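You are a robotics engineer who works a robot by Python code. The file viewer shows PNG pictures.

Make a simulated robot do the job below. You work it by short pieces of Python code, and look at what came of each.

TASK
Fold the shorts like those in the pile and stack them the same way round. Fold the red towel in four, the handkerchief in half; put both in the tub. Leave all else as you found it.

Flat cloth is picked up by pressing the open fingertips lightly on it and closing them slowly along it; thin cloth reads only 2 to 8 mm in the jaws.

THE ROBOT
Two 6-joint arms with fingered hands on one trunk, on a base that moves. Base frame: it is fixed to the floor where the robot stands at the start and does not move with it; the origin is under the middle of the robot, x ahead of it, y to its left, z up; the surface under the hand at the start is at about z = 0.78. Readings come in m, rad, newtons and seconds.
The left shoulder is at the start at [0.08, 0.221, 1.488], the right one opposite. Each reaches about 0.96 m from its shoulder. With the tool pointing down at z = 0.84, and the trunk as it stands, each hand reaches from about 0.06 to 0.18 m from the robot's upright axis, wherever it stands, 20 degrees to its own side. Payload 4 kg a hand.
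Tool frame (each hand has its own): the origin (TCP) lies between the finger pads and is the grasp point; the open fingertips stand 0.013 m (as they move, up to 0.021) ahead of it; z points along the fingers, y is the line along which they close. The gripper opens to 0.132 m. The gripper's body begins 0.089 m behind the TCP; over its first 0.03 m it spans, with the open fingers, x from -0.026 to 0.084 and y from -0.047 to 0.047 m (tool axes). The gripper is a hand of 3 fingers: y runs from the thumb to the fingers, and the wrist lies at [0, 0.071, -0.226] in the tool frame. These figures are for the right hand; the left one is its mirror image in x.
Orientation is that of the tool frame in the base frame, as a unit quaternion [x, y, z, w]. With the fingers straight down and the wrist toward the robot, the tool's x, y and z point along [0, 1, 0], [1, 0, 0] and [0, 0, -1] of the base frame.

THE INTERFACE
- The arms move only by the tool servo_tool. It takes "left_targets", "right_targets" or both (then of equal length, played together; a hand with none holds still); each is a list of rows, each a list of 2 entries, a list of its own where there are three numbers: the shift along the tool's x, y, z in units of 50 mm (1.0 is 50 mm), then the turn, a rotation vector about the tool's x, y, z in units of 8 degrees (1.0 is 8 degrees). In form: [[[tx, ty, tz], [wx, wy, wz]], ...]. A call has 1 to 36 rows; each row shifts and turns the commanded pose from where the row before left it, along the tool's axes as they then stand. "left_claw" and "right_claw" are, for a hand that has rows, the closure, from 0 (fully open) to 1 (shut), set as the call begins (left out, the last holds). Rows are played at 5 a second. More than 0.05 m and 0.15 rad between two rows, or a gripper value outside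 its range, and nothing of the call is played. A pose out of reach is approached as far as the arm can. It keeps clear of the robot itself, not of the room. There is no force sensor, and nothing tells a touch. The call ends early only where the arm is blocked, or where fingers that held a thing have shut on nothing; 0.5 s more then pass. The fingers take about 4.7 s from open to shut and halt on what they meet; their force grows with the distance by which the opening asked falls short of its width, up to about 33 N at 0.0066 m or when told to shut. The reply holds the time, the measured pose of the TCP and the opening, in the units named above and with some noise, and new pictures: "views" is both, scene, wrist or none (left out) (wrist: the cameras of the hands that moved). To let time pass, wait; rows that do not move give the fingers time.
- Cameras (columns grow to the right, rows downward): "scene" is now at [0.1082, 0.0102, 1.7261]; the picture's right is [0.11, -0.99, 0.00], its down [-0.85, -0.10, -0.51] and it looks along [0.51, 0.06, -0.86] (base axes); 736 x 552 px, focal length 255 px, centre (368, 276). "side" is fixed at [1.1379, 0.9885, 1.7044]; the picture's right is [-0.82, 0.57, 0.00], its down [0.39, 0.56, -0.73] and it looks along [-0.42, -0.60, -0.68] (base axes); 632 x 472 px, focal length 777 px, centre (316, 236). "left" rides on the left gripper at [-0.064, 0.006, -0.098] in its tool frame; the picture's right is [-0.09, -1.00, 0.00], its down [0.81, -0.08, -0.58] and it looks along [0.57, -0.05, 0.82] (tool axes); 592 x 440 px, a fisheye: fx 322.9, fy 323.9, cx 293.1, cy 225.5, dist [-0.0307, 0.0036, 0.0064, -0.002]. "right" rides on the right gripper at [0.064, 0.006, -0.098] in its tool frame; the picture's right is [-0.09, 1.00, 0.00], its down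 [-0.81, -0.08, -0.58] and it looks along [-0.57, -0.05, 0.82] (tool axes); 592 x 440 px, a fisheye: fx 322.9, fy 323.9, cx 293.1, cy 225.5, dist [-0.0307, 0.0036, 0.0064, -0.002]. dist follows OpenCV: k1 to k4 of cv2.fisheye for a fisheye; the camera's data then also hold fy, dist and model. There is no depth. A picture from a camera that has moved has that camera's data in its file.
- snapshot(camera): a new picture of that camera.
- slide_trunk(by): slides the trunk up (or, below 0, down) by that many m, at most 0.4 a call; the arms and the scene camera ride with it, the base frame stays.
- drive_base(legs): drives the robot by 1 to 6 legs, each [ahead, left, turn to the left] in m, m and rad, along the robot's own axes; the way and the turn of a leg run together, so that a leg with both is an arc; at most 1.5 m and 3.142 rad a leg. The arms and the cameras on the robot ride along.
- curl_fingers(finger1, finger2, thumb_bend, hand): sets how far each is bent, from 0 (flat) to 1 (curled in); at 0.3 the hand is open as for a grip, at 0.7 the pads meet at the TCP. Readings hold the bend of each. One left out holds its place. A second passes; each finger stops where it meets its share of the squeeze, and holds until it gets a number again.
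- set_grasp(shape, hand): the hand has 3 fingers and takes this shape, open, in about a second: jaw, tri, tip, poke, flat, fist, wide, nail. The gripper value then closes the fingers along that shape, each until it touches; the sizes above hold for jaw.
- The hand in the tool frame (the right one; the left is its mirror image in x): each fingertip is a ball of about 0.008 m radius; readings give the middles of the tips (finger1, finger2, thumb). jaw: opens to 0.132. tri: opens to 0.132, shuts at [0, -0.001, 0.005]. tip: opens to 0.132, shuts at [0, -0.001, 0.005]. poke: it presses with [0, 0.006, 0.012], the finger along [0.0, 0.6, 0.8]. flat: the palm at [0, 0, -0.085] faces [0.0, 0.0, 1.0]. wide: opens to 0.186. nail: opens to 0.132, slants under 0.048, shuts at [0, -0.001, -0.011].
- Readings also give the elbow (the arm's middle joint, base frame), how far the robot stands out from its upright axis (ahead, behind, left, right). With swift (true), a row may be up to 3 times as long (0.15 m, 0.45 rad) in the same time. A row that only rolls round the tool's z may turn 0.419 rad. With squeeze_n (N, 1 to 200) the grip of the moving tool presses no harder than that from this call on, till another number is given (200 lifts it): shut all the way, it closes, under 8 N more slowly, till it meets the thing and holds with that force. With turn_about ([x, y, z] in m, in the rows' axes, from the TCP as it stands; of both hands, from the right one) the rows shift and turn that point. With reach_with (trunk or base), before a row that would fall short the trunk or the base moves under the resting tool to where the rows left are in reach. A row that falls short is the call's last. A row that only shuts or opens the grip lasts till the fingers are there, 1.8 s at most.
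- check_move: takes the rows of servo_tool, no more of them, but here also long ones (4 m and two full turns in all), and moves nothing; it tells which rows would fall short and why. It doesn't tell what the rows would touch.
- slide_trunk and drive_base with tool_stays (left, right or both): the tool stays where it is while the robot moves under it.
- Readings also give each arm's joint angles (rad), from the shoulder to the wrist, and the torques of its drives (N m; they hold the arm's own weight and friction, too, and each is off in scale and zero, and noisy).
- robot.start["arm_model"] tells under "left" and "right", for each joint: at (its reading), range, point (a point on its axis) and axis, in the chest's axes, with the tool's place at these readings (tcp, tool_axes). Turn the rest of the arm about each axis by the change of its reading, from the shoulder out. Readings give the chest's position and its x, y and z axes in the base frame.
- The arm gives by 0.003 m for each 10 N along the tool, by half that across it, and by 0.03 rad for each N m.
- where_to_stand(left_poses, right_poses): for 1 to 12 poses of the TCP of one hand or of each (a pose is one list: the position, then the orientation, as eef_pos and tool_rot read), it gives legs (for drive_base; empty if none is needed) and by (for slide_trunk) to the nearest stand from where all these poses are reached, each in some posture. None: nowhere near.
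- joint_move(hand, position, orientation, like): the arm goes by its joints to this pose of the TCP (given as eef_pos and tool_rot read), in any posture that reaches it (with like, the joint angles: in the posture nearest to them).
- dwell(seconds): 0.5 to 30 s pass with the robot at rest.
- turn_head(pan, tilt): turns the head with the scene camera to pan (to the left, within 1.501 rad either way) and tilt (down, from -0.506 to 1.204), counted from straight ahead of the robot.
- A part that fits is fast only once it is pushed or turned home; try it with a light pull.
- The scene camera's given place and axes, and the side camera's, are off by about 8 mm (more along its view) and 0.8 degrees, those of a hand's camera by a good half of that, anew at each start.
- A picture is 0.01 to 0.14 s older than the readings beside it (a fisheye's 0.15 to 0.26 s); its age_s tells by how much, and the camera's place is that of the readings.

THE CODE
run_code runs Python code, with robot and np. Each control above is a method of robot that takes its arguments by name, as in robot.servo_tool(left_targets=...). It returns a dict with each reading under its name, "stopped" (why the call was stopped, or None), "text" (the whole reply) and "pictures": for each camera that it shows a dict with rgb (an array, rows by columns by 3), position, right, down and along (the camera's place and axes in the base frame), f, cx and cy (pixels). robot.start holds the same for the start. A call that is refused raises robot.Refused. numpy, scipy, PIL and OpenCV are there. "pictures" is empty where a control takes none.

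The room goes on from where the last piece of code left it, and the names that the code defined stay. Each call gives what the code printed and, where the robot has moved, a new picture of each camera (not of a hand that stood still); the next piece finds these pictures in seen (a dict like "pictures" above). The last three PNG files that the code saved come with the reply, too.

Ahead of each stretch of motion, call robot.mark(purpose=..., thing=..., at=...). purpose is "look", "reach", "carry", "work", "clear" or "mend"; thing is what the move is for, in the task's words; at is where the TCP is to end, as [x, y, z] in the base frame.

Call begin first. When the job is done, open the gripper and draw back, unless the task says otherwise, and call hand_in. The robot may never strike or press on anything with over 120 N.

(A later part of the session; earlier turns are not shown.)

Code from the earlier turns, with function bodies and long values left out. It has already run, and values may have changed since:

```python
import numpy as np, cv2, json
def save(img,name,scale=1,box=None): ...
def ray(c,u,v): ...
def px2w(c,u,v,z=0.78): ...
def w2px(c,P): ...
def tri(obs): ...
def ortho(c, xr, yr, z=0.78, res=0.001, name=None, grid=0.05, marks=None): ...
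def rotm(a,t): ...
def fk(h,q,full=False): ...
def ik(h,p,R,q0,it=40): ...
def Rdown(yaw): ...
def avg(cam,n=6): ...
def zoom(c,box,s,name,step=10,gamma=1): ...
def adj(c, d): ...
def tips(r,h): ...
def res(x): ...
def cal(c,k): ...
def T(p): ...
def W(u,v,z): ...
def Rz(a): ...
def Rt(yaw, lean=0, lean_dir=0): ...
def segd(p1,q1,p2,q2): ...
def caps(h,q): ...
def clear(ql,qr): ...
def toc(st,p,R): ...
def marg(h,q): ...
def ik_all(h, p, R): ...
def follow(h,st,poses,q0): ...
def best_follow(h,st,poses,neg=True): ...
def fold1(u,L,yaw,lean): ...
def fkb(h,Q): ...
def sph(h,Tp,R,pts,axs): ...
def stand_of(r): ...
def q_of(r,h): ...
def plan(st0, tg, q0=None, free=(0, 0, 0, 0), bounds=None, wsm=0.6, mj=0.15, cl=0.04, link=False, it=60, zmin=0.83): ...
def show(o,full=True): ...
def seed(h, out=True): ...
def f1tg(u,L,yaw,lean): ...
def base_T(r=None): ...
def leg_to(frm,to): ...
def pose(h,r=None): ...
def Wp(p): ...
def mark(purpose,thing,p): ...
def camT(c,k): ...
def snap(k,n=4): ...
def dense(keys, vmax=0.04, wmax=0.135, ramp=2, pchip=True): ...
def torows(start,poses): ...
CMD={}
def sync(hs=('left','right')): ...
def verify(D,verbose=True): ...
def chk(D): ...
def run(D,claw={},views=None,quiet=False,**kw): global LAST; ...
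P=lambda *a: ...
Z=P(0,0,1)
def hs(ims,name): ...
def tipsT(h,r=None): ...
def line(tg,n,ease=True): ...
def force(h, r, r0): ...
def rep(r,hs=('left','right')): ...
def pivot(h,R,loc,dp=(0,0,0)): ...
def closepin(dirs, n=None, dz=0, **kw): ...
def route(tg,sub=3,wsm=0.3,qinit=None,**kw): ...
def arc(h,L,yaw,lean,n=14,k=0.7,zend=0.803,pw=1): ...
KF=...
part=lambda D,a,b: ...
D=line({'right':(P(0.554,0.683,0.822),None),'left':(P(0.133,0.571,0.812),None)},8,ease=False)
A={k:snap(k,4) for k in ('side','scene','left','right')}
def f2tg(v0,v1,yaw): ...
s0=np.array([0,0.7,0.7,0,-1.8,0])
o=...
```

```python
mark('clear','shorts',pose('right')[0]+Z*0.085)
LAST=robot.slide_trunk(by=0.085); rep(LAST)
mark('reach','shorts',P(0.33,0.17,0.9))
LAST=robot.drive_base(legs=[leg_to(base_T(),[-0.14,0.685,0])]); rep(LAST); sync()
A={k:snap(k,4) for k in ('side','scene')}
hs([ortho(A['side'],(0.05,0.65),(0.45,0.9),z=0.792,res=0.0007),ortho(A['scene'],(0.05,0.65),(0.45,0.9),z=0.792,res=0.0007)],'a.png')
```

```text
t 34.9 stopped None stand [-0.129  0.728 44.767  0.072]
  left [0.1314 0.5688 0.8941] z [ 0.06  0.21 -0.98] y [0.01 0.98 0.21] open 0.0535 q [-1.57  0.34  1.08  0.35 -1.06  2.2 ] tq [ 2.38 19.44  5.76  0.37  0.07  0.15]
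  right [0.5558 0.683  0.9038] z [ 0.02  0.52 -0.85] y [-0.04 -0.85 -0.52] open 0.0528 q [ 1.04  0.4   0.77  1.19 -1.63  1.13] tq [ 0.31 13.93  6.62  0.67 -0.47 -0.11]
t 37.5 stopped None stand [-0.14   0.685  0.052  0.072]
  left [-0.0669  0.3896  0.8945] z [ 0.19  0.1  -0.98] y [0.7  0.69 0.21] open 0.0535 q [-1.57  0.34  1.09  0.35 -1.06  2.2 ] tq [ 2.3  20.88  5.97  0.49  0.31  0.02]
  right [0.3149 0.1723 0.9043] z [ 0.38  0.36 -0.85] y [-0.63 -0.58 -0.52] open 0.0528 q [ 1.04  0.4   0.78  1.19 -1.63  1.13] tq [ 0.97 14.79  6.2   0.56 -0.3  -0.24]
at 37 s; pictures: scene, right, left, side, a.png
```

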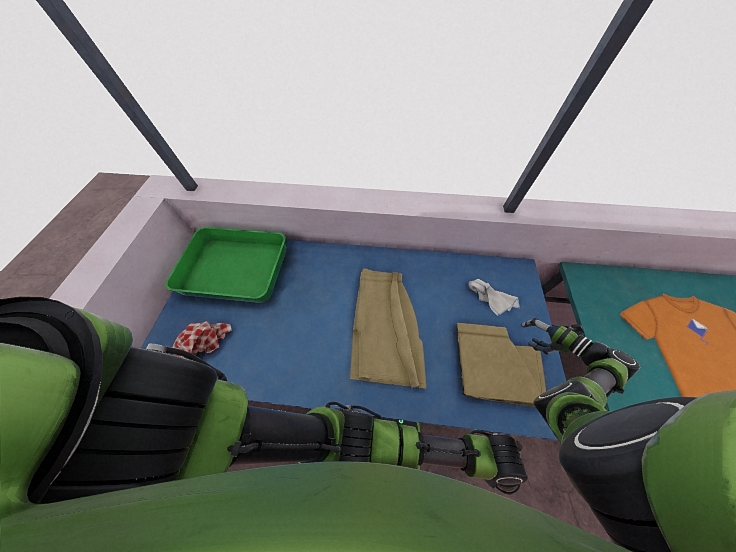

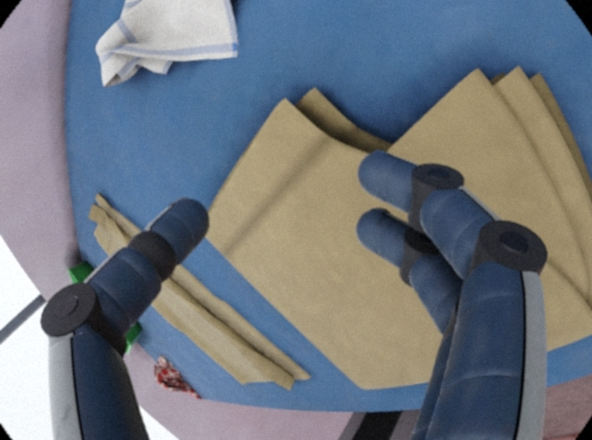

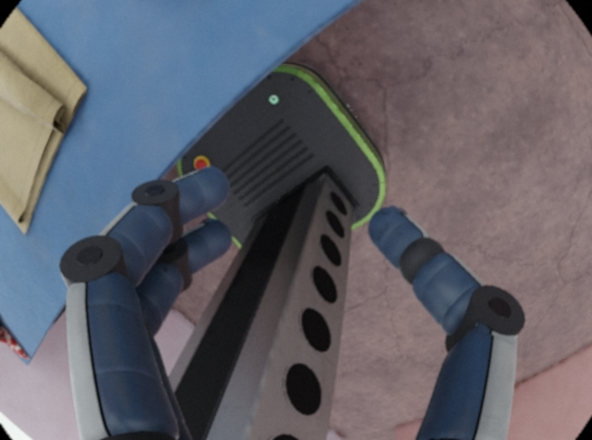

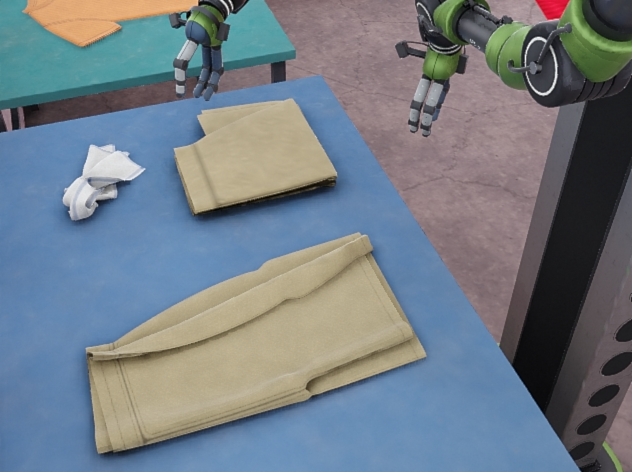

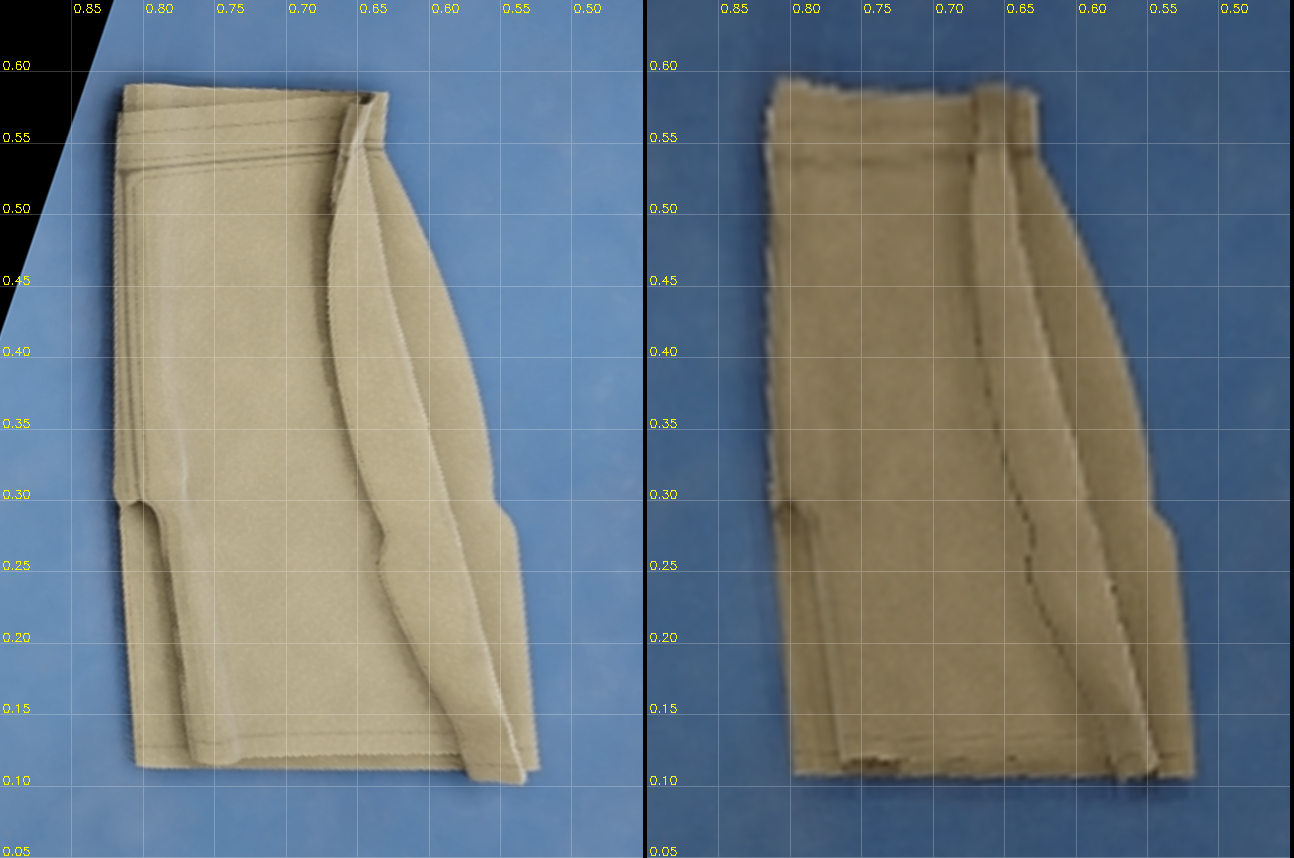

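```python
K=route({'right':[(P(0.34,0.60,0.875),Rt(0),(2,2,2)),(P(0.34,0.69,0.825),Rt(14),30)],'left':[(P(0.2,0.82,0.90),Rt(15),(2,2,2)),(P(0.30,0.925,0.86),Rt(0,10,0),(4,4,4))]},sub=4,wsm=1.0,mj=0.08)
D=dense(K); verify(D); chk(D)
```

```text
right plan err 0.0054 rot dev [6. 3. 6.] end dev [-3.  0.  0.]
left plan err 0.0003 rot dev [12.  1.  6.] end dev [-1.  0. -0.]
left rows 24 ikerr 0.0001 margin 0.08 max dq 0.19 qend [ 0.04  0.06  1.35 -0.02 -1.92 -0.03]
right rows 24 ikerr 0.0188 margin -0.15 max dq 0.47 qend [-0.47  0.72  0.18  0.15 -1.58  0.18]
clear 0.033 lowest arm z {'left': np.float64(0.933), 'right': np.float64(0.91)}
check: right hand would fall short: row 23, 24 (row 23: the arm is stretched; short by 0.008 m and 0.017 rad; the last pose is in reach with the trunk moved by -0.05 m; with reach_with the robot looks for a place from which the rows are in reach)
left fingertips at the last pose, as now bent (base frame): [[0.84, 0.55, 0.861], [0.846, 0.574, 0.861], [0.776, 0.581, 0.849]]
right fingertips at the last pose, as now bent (base frame): [[0.818, 0.345, 0.818], [0.817, 0.321, 0.818], [0.746, 0.335, 0.82]]
at 37 s; pictures: scene, side
```

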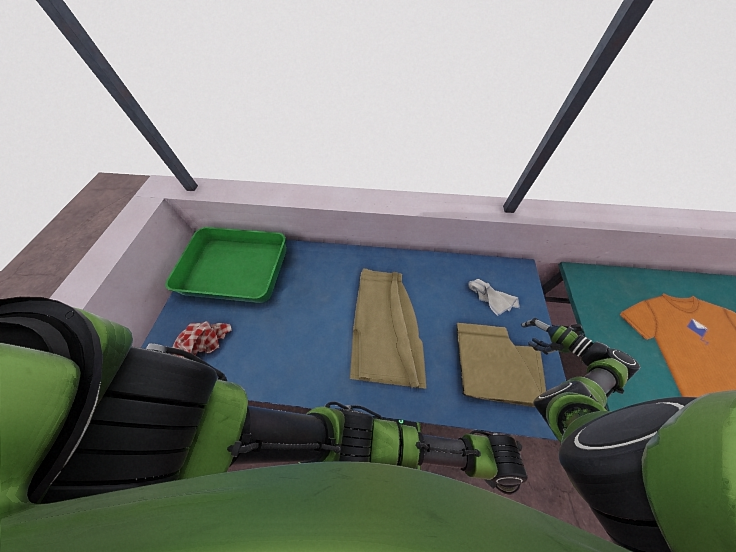

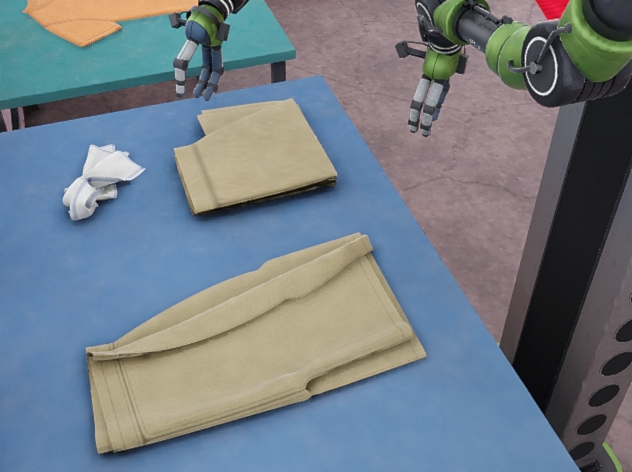

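```python
Rsw=Rt(14,8,104)
K=route({'right':[(P(0.335,0.56,0.89),Rt(-5,10,90),(2,2,2)),(P(0.34,0.69,0.88),Rsw,30)],'left':[(P(0.19,0.80,0.91),Rt(15),(2,2,2)),(P(0.30,0.91,0.90),Rt(0,12,0),(4,4,4))]},sub=4,wsm=1.0,mj=0.08)
D=dense(K); verify(D); chk(D)
r=robot.check_move(**{h+'_targets':torows(CMD[h],D[h]) for h in D})
if 'every row is in reach' in r['text']:
    mark('reach','shorts',P(0.34,0.69,0.825))
    run(D,{'right':0.0,'left':0.42})
    LAST=robot.slide_trunk(by=-0.055); rep(LAST); sync()
```

```text
right plan err 0.0002 rot dev [11.  3.  6.] end dev [-0.  0.  0.]
left plan err 0.0003 rot dev [12.  2.  6.] end dev [-6.  1. -1.]
left rows 23 ikerr 0.0001 margin 0.08 max dq 0.21 qend [ 0.   -0.05  1.59 -0.   -1.93  0.01]
right rows 23 ikerr 0.0001 margin 0.06 max dq 0.17 qend [-0.42  0.49  0.77  0.23 -1.93  0.13]
clear 0.033 lowest arm z {'left': np.float64(0.967), 'right': np.float64(0.956)}
check: every row is in reach
left fingertips at the last pose, as now bent (base frame): [[0.835, 0.536, 0.906], [0.841, 0.56, 0.906], [0.773, 0.566, 0.885]]
right fingertips at the last pose, as now bent (base frame): [[0.818, 0.345, 0.875], [0.817, 0.321, 0.872], [0.746, 0.336, 0.875]]
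t 43.4 stopped None stand [-0.138  0.689  0.059  0.072]
  right [0.3399 0.6894 0.8787] z [-0.04  0.13 -0.99] y [ 0.97  0.24 -0.  ] open 0.1313 q [-0.41  0.48  0.78  0.23 -1.93  0.13] tq [-0.32 15.69  6.95  0.17 -0.58 -0.12]
  left [0.2987 0.9108 0.8993] z [ 0.3   0.01 -0.95] y [0.95 0.01 0.3 ] open 0.0759 q [-0.   -0.06  1.6   0.   -1.94  0.01] tq [ 2.67 10.05  5.37  0.26 -0.15  0.12]
    right off mm [-0.1 -0.6 -1.3] deg [-0.2  0.1 -0.2] tips [ 0.0744  0.0055  0.0735  0.0056 -0.0746  0.0039]
    left off mm [-1.3  0.8 -0.7] deg [-0.1  0.3  0. ] tips [ 0.046   0.0054  0.046   0.0047 -0.0471  0.0038]
t 44.7 stopped None stand [-0.139  0.689  0.059  0.017]
  left [0.2986 0.9102 0.8453] z [ 0.3   0.01 -0.95] y [0.95 0.01 0.3 ] open 0.0759 q [-0.   -0.06  1.61  0.   -1.94  0.01] tq [ 1.41  9.7   4.97  0.28 -0.2   0.14]
  right [0.3395 0.6902 0.8245] z [-0.04  0.13 -0.99] y [ 0.97  0.24 -0.  ] open 0.1313 q [-0.41  0.47  0.79  0.23 -1.94  0.13] tq [ 0.74 15.92  6.6   0.1  -0.34 -0.2 ]
at 45 s; pictures: scene, right, left, side
```

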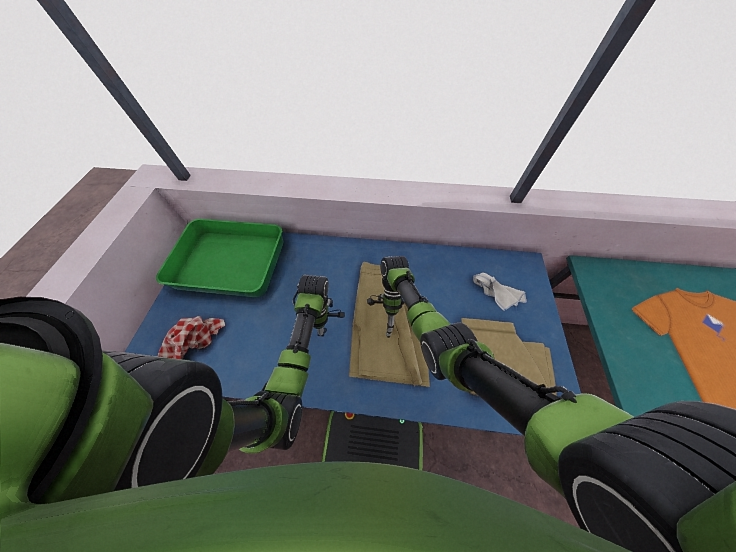

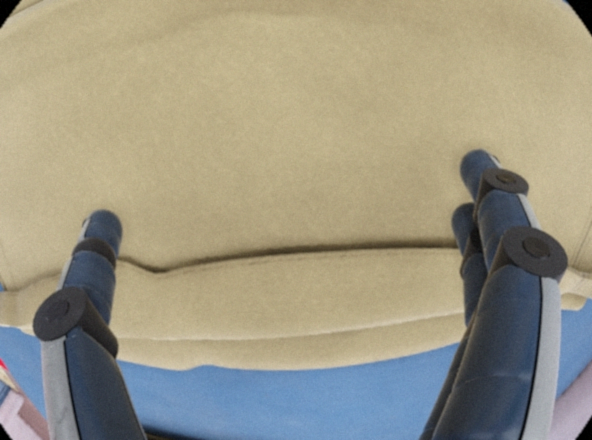

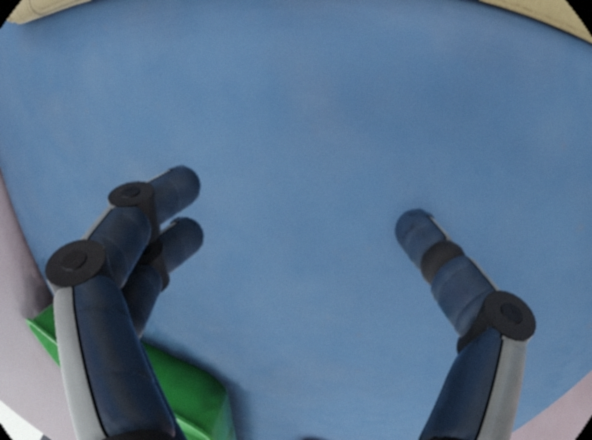

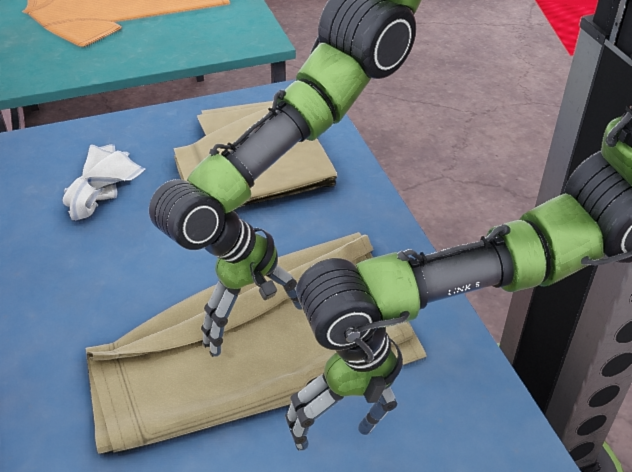

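```python
Rs2=rotm(Rsw[:,0],np.radians(1.0))@Rsw
if Rs2[2,1]<0: Rs2=rotm(Rsw[:,0],np.radians(-1.0))@Rsw
K={'right':[CMD['right'],(P(0.34,0.684,0.805),Rs2),(P(0.348,0.62,0.805),Rs2),(P(0.356,0.555,0.807),Rs2),(P(0.356,0.535,0.82),Rs2)]}
D=dense(K,vmax=0.015,ramp=1); verify(D); chk(D)
mark('work','shorts',K['right'][-1][0])
run(D)
A={k:snap(k,4) for k in ('side','scene')}
hs([ortho(A['side'],(0.05,0.65),(0.45,0.9),z=0.79,res=0.0007),ortho(A['scene'],(0.05,0.65),(0.45,0.9),z=0.79,res=0.0007)],'a.png')
```

```text
right rows 13 ikerr 0.0024 margin 0.00 max dq 0.06 qend [-0.11  0.37  0.95  0.02 -2.01 -0.18]
clear 0.069 lowest arm z {'left': np.float64(0.917), 'right': np.float64(0.881)}
check: every row is in reach
right fingertips at the last pose, as now bent (base frame): [[0.83, 0.19, 0.817], [0.829, 0.166, 0.814], [0.681, 0.183, 0.814]]
t 47.8 stopped None stand [-0.138  0.688  0.059  0.017]
  right [0.3565 0.5347 0.8194] z [-0.02  0.14 -0.99] y [0.97 0.25 0.02] open 0.1313 q [-0.11  0.36  0.96  0.02 -2.01 -0.19] tq [ 0.2  13.64  7.06 -0.11 -0.52 -0.05]
    right off mm [ 0.5 -0.3 -0.6] deg [ 0.1 -0.1  0.5] tips [ 0.0744  0.0055  0.0735  0.0056 -0.0746  0.0039]
at 48 s; pictures: scene, right, side, a.png
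```

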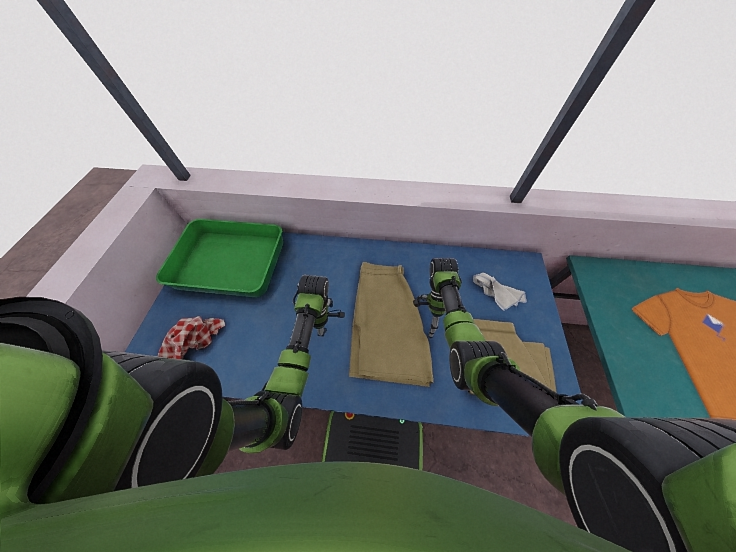

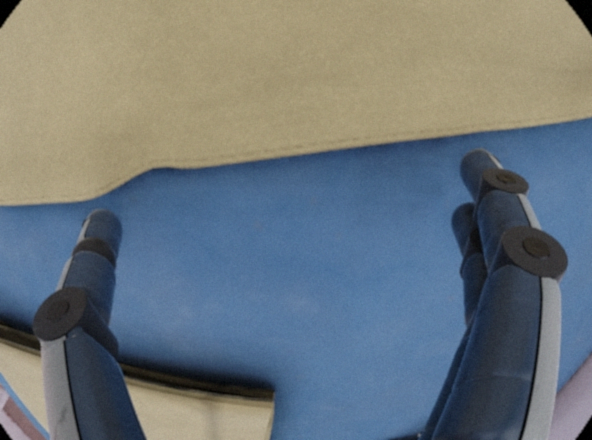

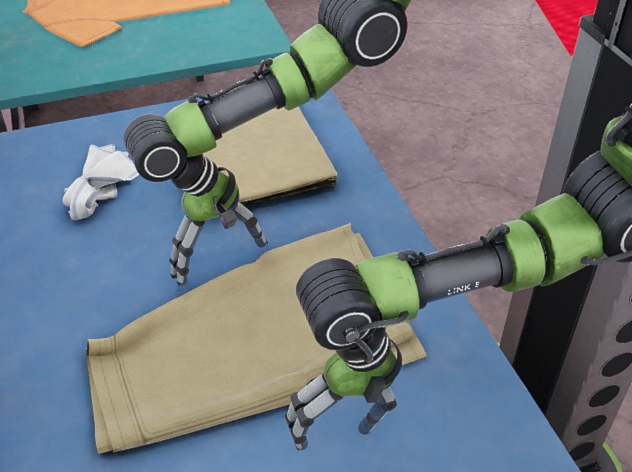

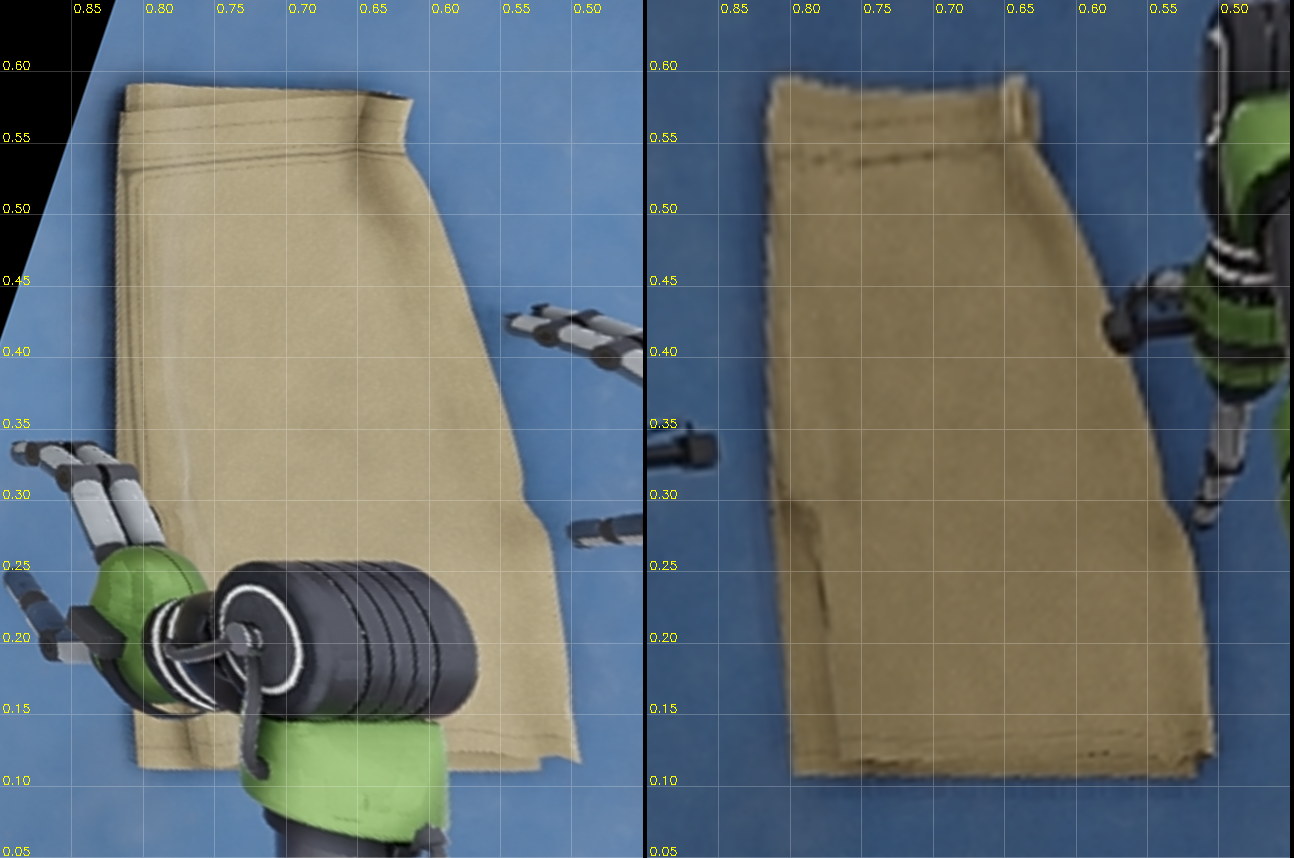

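```python
sync()
gR=P(0.311,0.576,0); gL=P(0.313,0.787,0); R0_=Rt(0,0.5,0)
K={'right':[CMD['right'],(P(0.33,0.56,0.822),Rt(6,4,60)),(gR+Z*0.812,Rt(0,1,0)),(gR+Z*0.803,R0_)],'left':[CMD['left'],(P(0.305,0.84,0.835),Rt(0,9,0)),(gL+Z*0.814,Rt(0,2,0)),(gL+Z*0.803,R0_)]}
D=dense(K,vmax=[0.018,0.018,0.006]); verify(D); chk(D)
mark('reach','shorts',gR+Z*0.799)
run(D,{'right':0.5,'left':0.5}); ref=LAST
print(tipsT('left'),tipsT('right'))
```

```text
left rows 11 ikerr 0.0099 margin 0.00 max dq 0.10 qend [-0.27  0.27  1.04  0.19 -1.98  0.28]
right rows 11 ikerr 0.0139 margin 0.00 max dq 0.07 qend [-0.24  0.26  1.07  0.17 -2.    0.26]
clear 0.025 lowest arm z {'left': np.float64(0.881), 'right': np.float64(0.881)}
check: right hand would fall short: row 3, 5 (row 3: joint 5 at its end (1 is at the shoulder); short by 0.01 m and 0.052 rad; another posture of the arm reaches the last pose; with reach_with the robot looks for a place from which the rows are in reach)
left fingertips at the last pose, as now bent (base frame): [[0.825, 0.411, 0.799], [0.832, 0.434, 0.799], [0.739, 0.448, 0.798]]
right fingertips at the last pose, as now bent (base frame): [[0.798, 0.223, 0.799], [0.791, 0.2, 0.799], [0.652, 0.254, 0.798]]
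t 49.1 stopped None stand [-0.139  0.688  0.059  0.017]
  right [0.3509 0.5412 0.8192] z [-0.    0.12 -0.99] y [0.98 0.21 0.02] open 0.07 q [-0.13  0.34  1.    0.04 -2.01 -0.13] tq [ 0.44 13.28  6.76 -0.12 -0.4  -0.2 ]
  left [0.3019 0.8738 0.8417] z [ 0.23  0.   -0.97] y [0.97 0.   0.23] open 0.065 q [-0.1   0.    1.53  0.04 -1.99  0.11] tq [ 3.33  9.74  5.33  0.27 -0.2   0.06]
  !! right hand out of reach, approached as far as the arm can: row 3 (row 3: joint 5 at its end (1 is at the shoulder); short by 0.01 m and 0.052 rad)
    right off mm [ 39.9 -34.8  16.2] deg [ 7.  -0.1 12.2] tips [ 0.0431  0.0046  0.0426  0.0053 -0.0437  0.0036]
    left off mm [-11.1  86.8  38.7] deg [  0.1 -12.9   0.2] tips [ 0.0399  0.0048  0.0402  0.0058 -0.0424  0.0037]
[[0.3418 0.8623 0.8463]
 [0.3423 0.886  0.8454]
 [0.2615 0.8738 0.8282]] [[0.3905 0.5625 0.8171]
 [0.3951 0.5391 0.8134]
 [0.3081 0.5327 0.8147]]
at 49 s; pictures: scene, right, left, side
```

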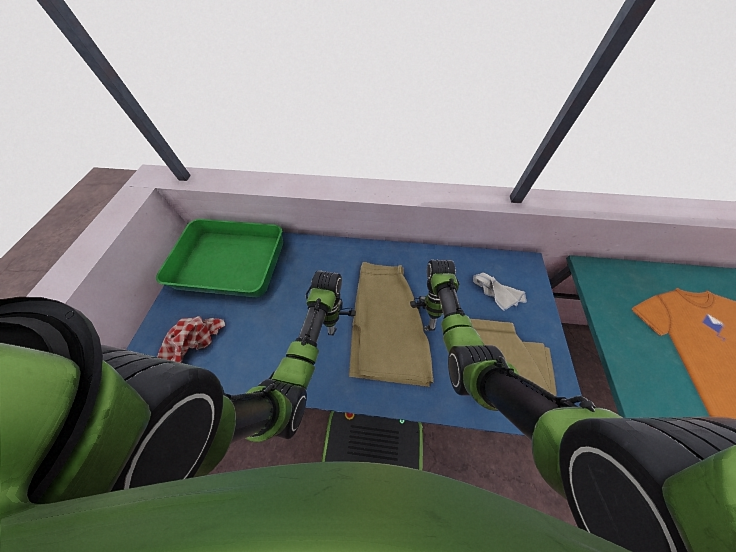

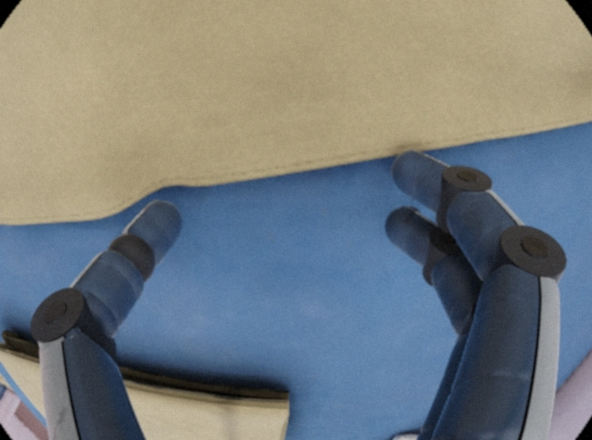

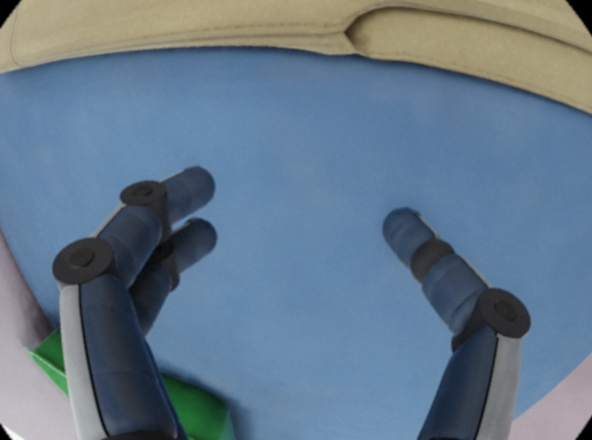

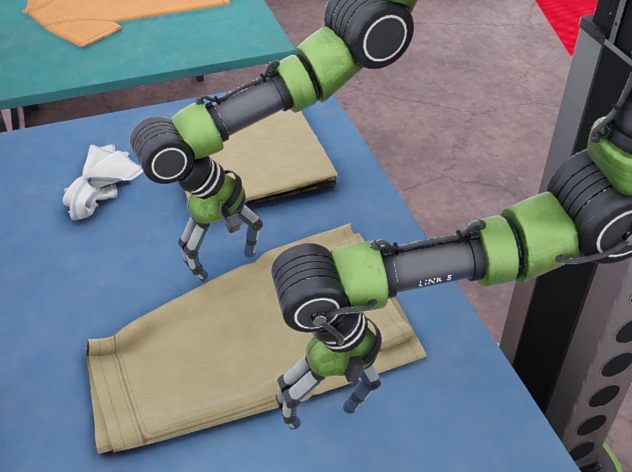

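```python
def chk(D):
    n=len(next(iter(D.values())))
    if n>36: idx=np.unique(np.linspace(0,n-1,36).round().astype(int)); D={h:[D[h][i] for i in idx] for h in D}
    r=robot.check_move(**{h+'_targets':torows(CMD[h],D[h]) for h in D}); ok='every row is in reach' in r['text']
    if not ok: print('check:',r['text'])
    return ok
def go(D,claw={},**kw):
    verify(D)
    if not chk(D): raise RuntimeError('not in reach')
    r=run(D,claw,**kw)
    if r['stopped'] or 'out of reach' in r['text']: sync(list(D)); raise RuntimeError('ended early')
    return r
LAST=robot.slide_trunk(by=0.04,tool_stays='both'); rep(LAST); sync()
K={'right':[CMD['right'],(P(0.33,0.56,0.819),Rt(6,6,40)),(gR+Z*0.811,Rt(0,2,0)),(gR+Z*0.803,R0_)],'left':[CMD['left'],(P(0.307,0.83,0.83),Rt(0,9,0)),(gL+Z*0.813,Rt(0,2,0)),(gL+Z*0.803,R0_)]}
D=dense(K,vmax=[0.02,0.02,0.006])
go(D); ref=LAST
print(tipsT('left'),tipsT('right'))
```

```text
t 50.4 stopped None stand [-0.138  0.688  0.059  0.056]
  left [0.3019 0.874  0.8408] z [ 0.23  0.   -0.97] y [0.97 0.   0.23] open 0.065 q [-0.09  0.03  1.38  0.04 -1.87  0.1 ] tq [ 2.46 10.06  5.1   0.32 -0.35  0.21]
  right [0.3508 0.5413 0.8184] z [-0.    0.12 -0.99] y [0.98 0.21 0.02] open 0.0653 q [-0.13  0.41  0.76  0.04 -1.85 -0.13] tq [ 0.31 13.61  6.51 -0.05 -0.58 -0.11]
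left rows 9 ikerr 0.0001 margin 0.12 max dq 0.13 qend [-0.27  0.34  0.81  0.18 -1.82  0.25]
right rows 9 ikerr 0.0002 margin 0.13 max dq 0.09 qend [-0.24  0.32  0.85  0.16 -1.84  0.23]
clear 0.026 lowest arm z {'left': np.float64(0.881), 'right': np.float64(0.88)}
t 52.6 stopped None stand [-0.138  0.688  0.059  0.056]
  right [0.3117 0.5763 0.8033] z [ 0.02 -0.   -1.  ] y [ 1.   -0.01  0.02] open 0.0653 q [-0.24  0.31  0.87  0.16 -1.84  0.24] tq [ 0.63 12.73  6.01 -0.09 -0.3  -0.14]
  left [0.3125 0.7875 0.8032] z [ 0.01  0.   -1.  ] y [1.   0.   0.01] open 0.0653 q [-0.27  0.34  0.82  0.18 -1.83  0.26] tq [ 3.43 17.81  3.81  0.2  -0.37  0.11]
    right off mm [0.7 0.3 0.3] deg [-0.1 -0.4 -0.3] tips [ 0.0402  0.0048  0.0403  0.005  -0.0423  0.0044]
    left off mm [-0.5  0.5  0.2] deg [0.2 0.  0.2] tips [ 0.0399  0.0048  0.0405  0.005  -0.0424  0.0037]
[[0.3524 0.7759 0.7987]
 [0.353  0.7997 0.7986]
 [0.2701 0.7874 0.7992]] [[0.352  0.588  0.7991]
 [0.352  0.5646 0.799 ]
 [0.2694 0.5768 0.7982]]
at 53 s; pictures: scene, right, left, side
```

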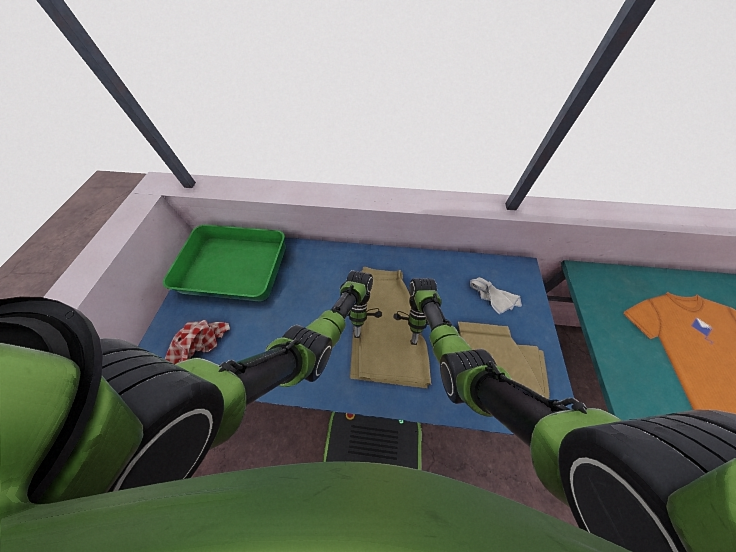

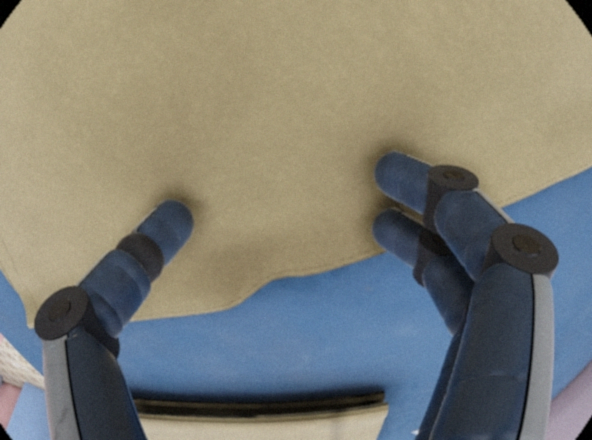

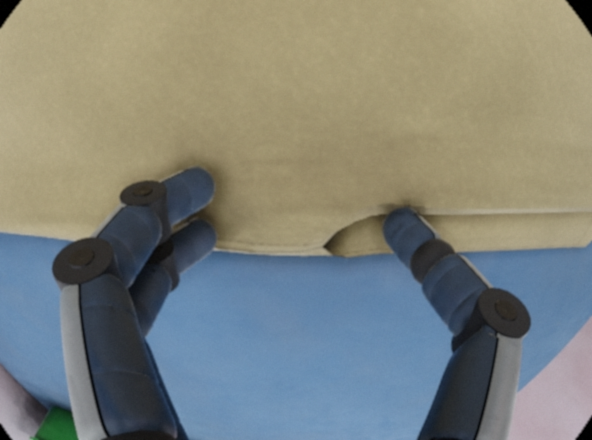

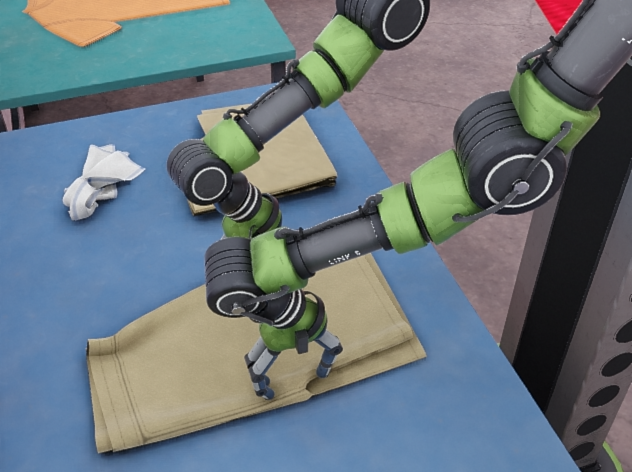

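```python
gL=P(0.313,0.781,0)
run(line({'right':(gR+Z*0.798,None),'left':(gL+Z*0.798,None)},2))
print([force(h,LAST,ref).round(1) for h in ('left','right')]); print(tipsT('left'),tipsT('right'))
```

```text
t 53.6 stopped None stand [-0.138  0.688  0.065  0.056]
  right [0.3113 0.576  0.7992] z [ 0.01 -0.   -1.  ] y [ 1.   -0.01  0.01] open 0.0657 q [-0.24  0.32  0.84  0.16 -1.82  0.23] tq [ 0.43 12.99  5.71 -0.06 -0.15 -0.12]
  left [0.3128 0.7811 0.7986] z [ 0.01  0.   -1.  ] y [1.   0.   0.01] open 0.0653 q [-0.28  0.35  0.78  0.18 -1.8   0.27] tq [ 2.3  17.75  3.25  0.48 -0.21 -0.09]
    right off mm [0.3 0.  1.2] deg [-0.1 -0.3 -0.3] tips [ 0.0409  0.005   0.0428  0.005  -0.0423  0.0044]
    left off mm [-0.2  0.1  0.6] deg [ 0.3 -0.1  0.2] tips [ 0.0409  0.0046  0.0405  0.005  -0.0424  0.0037]
[array([0.2, 1.5, 1.9]), array([-0.3, -0.2,  1.1])]
[[0.3537 0.7692 0.7944]
 [0.3533 0.7933 0.7941]
 [0.2704 0.7811 0.7944]] [[0.3523 0.5883 0.7947]
 [0.3541 0.563  0.7948]
 [0.2691 0.5766 0.7942]]
at 54 s; pictures: scene, right, left, side
```

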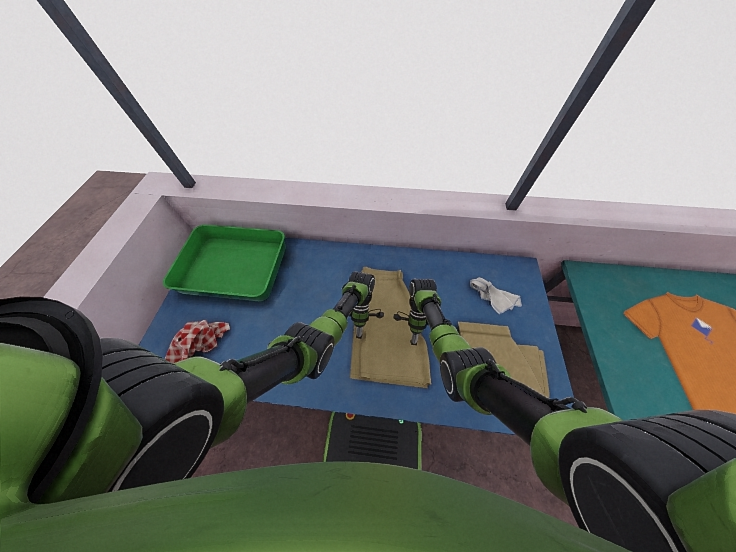

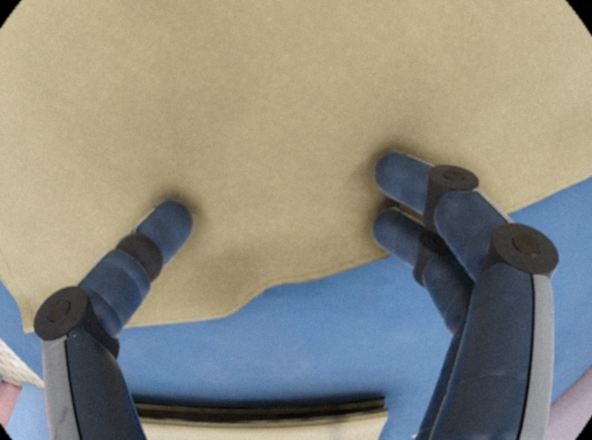

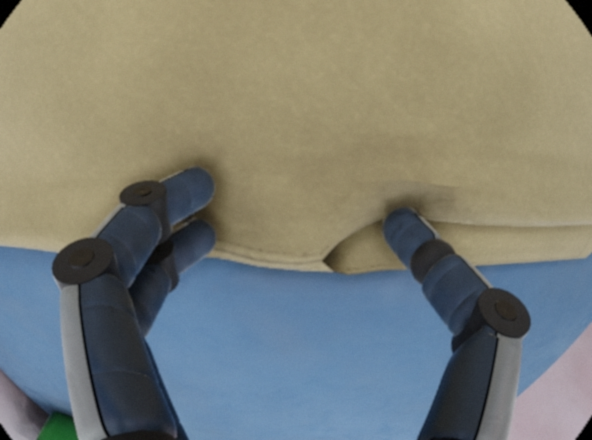

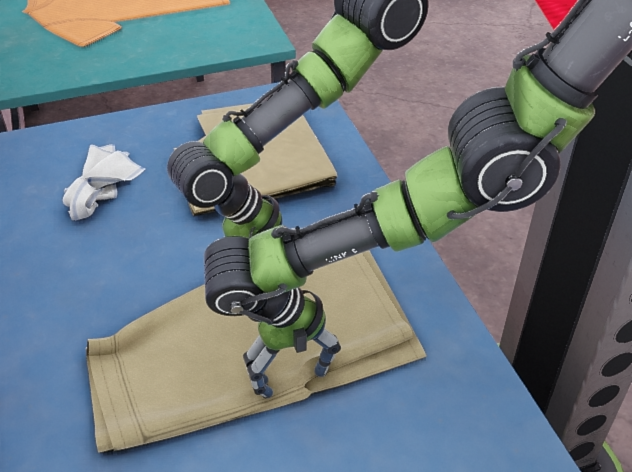

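```python
run(line({'right':(gR+Z*0.7962,Rt(0,-0.7,0)),'left':(gL+Z*0.7962,Rt(0,-0.5,0))},1))
print([force(h,LAST,ref).round(1) for h in ('left','right')])
closepin({'right':0,'left':0})
print([force(h,LAST,ref).round(1) for h in ('left','right')])
```

```text
t 54.2 stopped None stand [-0.139  0.688  0.065  0.056]
  right [0.3113 0.5761 0.7984] z [-0. -0. -1.] y [ 1.   -0.01 -0.  ] open 0.0657 q [-0.24  0.34  0.8   0.16 -1.82  0.23] tq [ 0.61 11.67  5.31  0.06 -0.22 -0.11]
  left [0.3134 0.7812 0.7983] z [-0.  0. -1.] y [ 1.  0. -0.] open 0.0653 q [-0.28  0.37  0.74  0.18 -1.79  0.26] tq [ 2.06 16.22  3.38  0.66 -0.14 -0.05]
    right off mm [0.3 0.1 2.2] deg [-0.2 -0.6 -0.3] tips [ 0.0409  0.005   0.0428  0.005  -0.0423  0.0044]
    left off mm [0.4 0.2 2.1] deg [ 0.1 -0.3  0.3] tips [ 0.0409  0.0046  0.0405  0.005  -0.0424  0.0037]
[array([0.5, 2.2, 3.1]), array([ 0.5, -0.5,  2.3])]
t 60.5 stopped None stand [-0.139  0.688  0.059  0.056]
  right [0.3116 0.5762 0.7982] z [-0.01 -0.   -1.  ] y [ 1.   -0.01 -0.01] open 0.0069 q [-0.24  0.35  0.78  0.16 -1.82  0.23] tq [ 0.66 12.2   5.4  -0.09 -0.12 -0.17]
  left [0.3143 0.7804 0.7988] z [-0.  0. -1.] y [ 1.  0. -0.] open 0.0036 q [-0.28  0.38  0.74  0.18 -1.79  0.26] tq [ 2.67 14.    2.07  0.3  -0.36  0.08]
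    right off mm [0.6 0.2 2. ] deg [-0.3 -0.1 -0.3] tips [ 0.0094  0.0051  0.0097  0.0053 -0.0092  0.0018]
    left off mm [ 1.3 -0.6  2.6] deg [ 0.1 -0.3  0.2] tips [ 0.0171  0.0062  0.0168  0.0053 -0.0016  0.0027]
[array([1.8, 0.5, 5.6]), array([-0.1, -0.2,  2.3])]
at 61 s; pictures: scene, right, left, side
```

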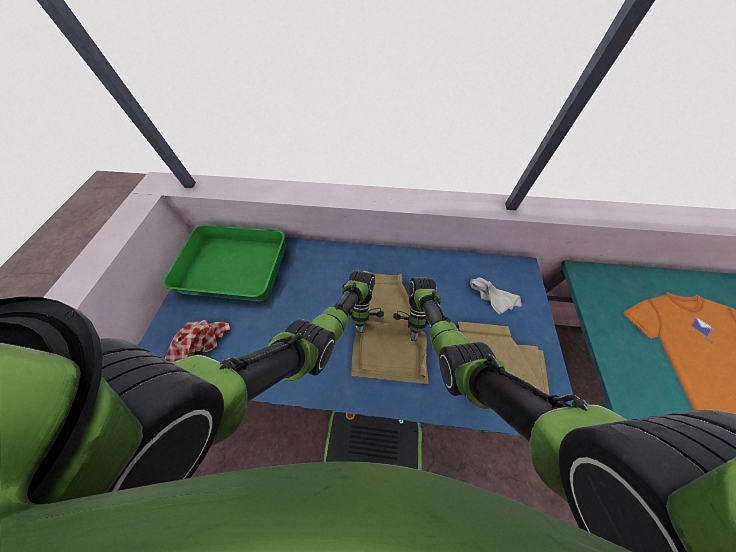

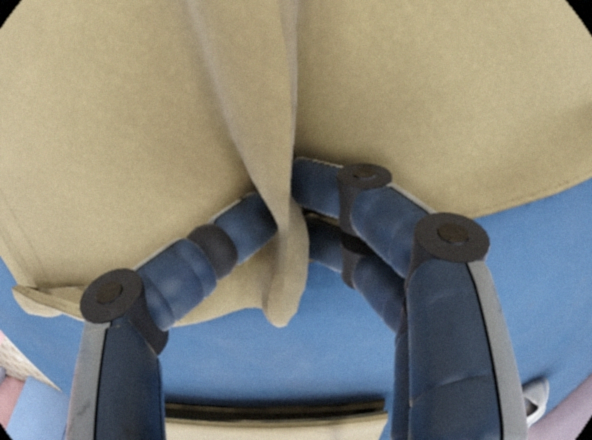

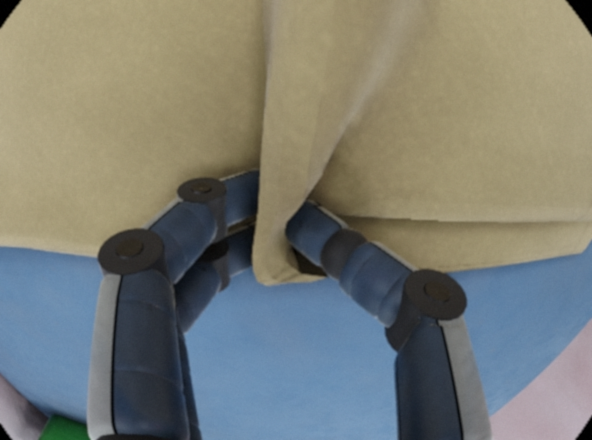

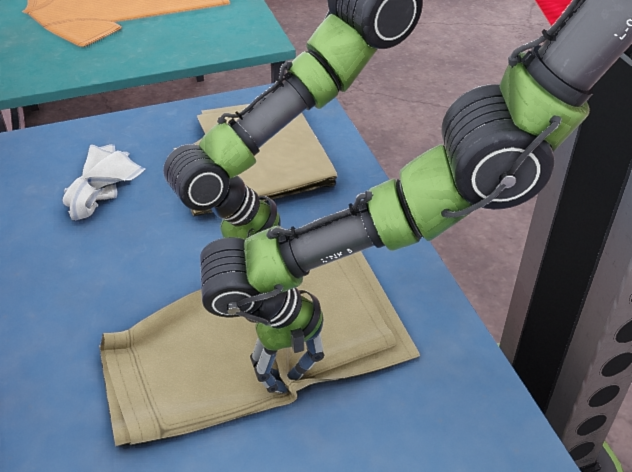

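```python
sync()
mark('work','shorts',P(0.311,0.576,1.09))
K={h:[CMD[h],(CMD[h][0]+Z*0.04,Rt(0,3,0)),(CMD[h][0]+Z*0.11,Rt(0,14,0))] for h in ('left','right')}
go(dense(K,vmax=0.02))
A={k:snap(k,4) for k in ('side','scene')}
zoom(A['side'],(100,180,460,470),3,'a.png',step=20); zoom(A['scene'],(330,260,460,400),7,'b.png')
```

```text
left rows 8 ikerr 0.0102 margin 0.00 max dq 0.14 qend [-0.32  0.08  1.52  0.16 -2.01  0.36]
right rows 8 ikerr 0.0137 margin 0.00 max dq 0.14 qend [-0.28  0.06  1.55  0.13 -2.01  0.31]
clear 0.015 lowest arm z {'left': np.float64(0.881), 'right': np.float64(0.88)}
check: left hand would fall short: row 8 (row 8: joint 5 at its end (1 is at the shoulder); short by 0.007 m and 0.0 rad; no clear posture reaches the last pose from here; it does with the base 0.071 m ahead and 0.071 to the left; it does with the tool turned by [0.122, -0.227, 0.052] rad about the base axes; with reach_with the robot looks for a place from which the rows are in reach)
right hand would fall short: row 7 (row 7: joint 5 at its end (1 is at the shoulder); short by 0.009 m and 0.017 rad; no clear posture reaches the last pose from here; it does with the base -0.071 m ahead and 0.071 to the left; it does with the tool turned by [0.244, -0.07, 0.07] rad about the base axes; with reach_with the robot looks for a place from which the rows are in reach)
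left fingertips at the last pose, as now bent (base frame): [[0.798, 0.413, 0.905], [0.803, 0.436, 0.906], [0.782, 0.43, 0.903]]
right fingertips at the last pose, as now bent (base frame): [[0.736, 0.242, 0.904], [0.73, 0.218, 0.904], [0.715, 0.235, 0.903]]
Traceback (most recent call last):
  File "code38", line 5, in <module>
    go(dense(K,vmax=0.02))
    ~~^^^^^^^^^^^^^^^^^^^^
  File "code35", line 10, in go
    if not chk(D): raise RuntimeError('not in reach')
                   ^^^^^^^^^^^^^^^^^^^^^^^^^^^^^^^^^^
RuntimeError: not in reach
at 61 s; pictures: scene, side
```

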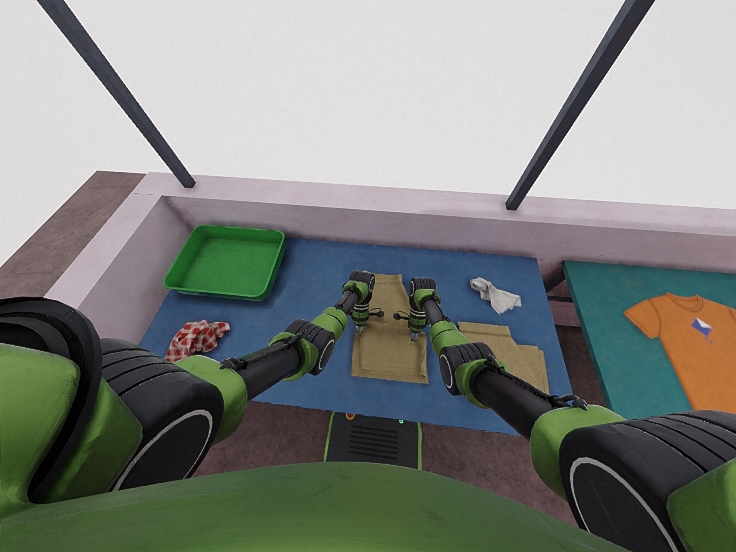

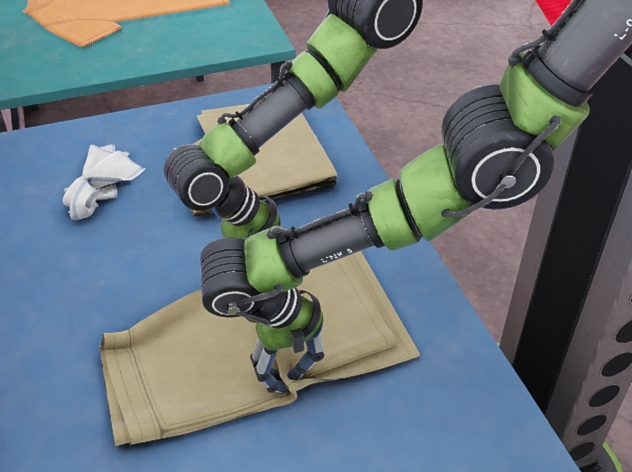

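```python
K={h:[CMD[h],(CMD[h][0]+Z*0.04,Rt(0,8,0)),(CMD[h][0]+P(0.01,0,0.11),Rt(0,25,0))] for h in ('left','right')}
go(dense(K,vmax=0.02))
A={k:snap(k,4) for k in ('side','scene')}
zoom(A['side'],(100,130,460,470),3,'a.png',step=20); zoom(A['scene'],(330,260,460,400),7,'b.png')
```

```text
left rows 8 ikerr 0.0002 margin 0.11 max dq 0.18 qend [-0.35 -0.01  1.62  0.09 -1.86  0.36]
right rows 8 ikerr 0.0002 margin 0.10 max dq 0.18 qend [-0.3  -0.03  1.65  0.08 -1.86  0.32]
clear 0.017 lowest arm z {'left': np.float64(0.881), 'right': np.float64(0.88)}
t 62.6 stopped None stand [-0.139  0.688  0.059  0.056]
  left [0.3239 0.7816 0.9065] z [ 0.41 -0.   -0.91] y [0.91 0.   0.41] open 0.004 q [-0.35 -0.01  1.62  0.1  -1.86  0.36] tq [ 1.47 10.09  6.1   0.17 -0.04  0.13]
  right [0.3211 0.5759 0.907 ] z [ 0.42  0.01 -0.91] y [0.91 0.   0.42] open 0.0069 q [-0.3  -0.04  1.65  0.08 -1.85  0.3 ] tq [ 1.37  7.42  8.03 -0.13  0.08 -0.12]
    left off mm [-0.5  1.2 -2.3] deg [-0.1  0.5  0.1] tips [ 0.0171  0.0062  0.0161  0.005  -0.0021  0.002 ]
    right off mm [-0.5 -0.4 -1.2] deg [ 0.4 -0.   0.4] tips [ 0.0094  0.0051  0.0112  0.0048 -0.0092  0.0018]
at 63 s; pictures: scene, right, left, side, a.png, b.png
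```

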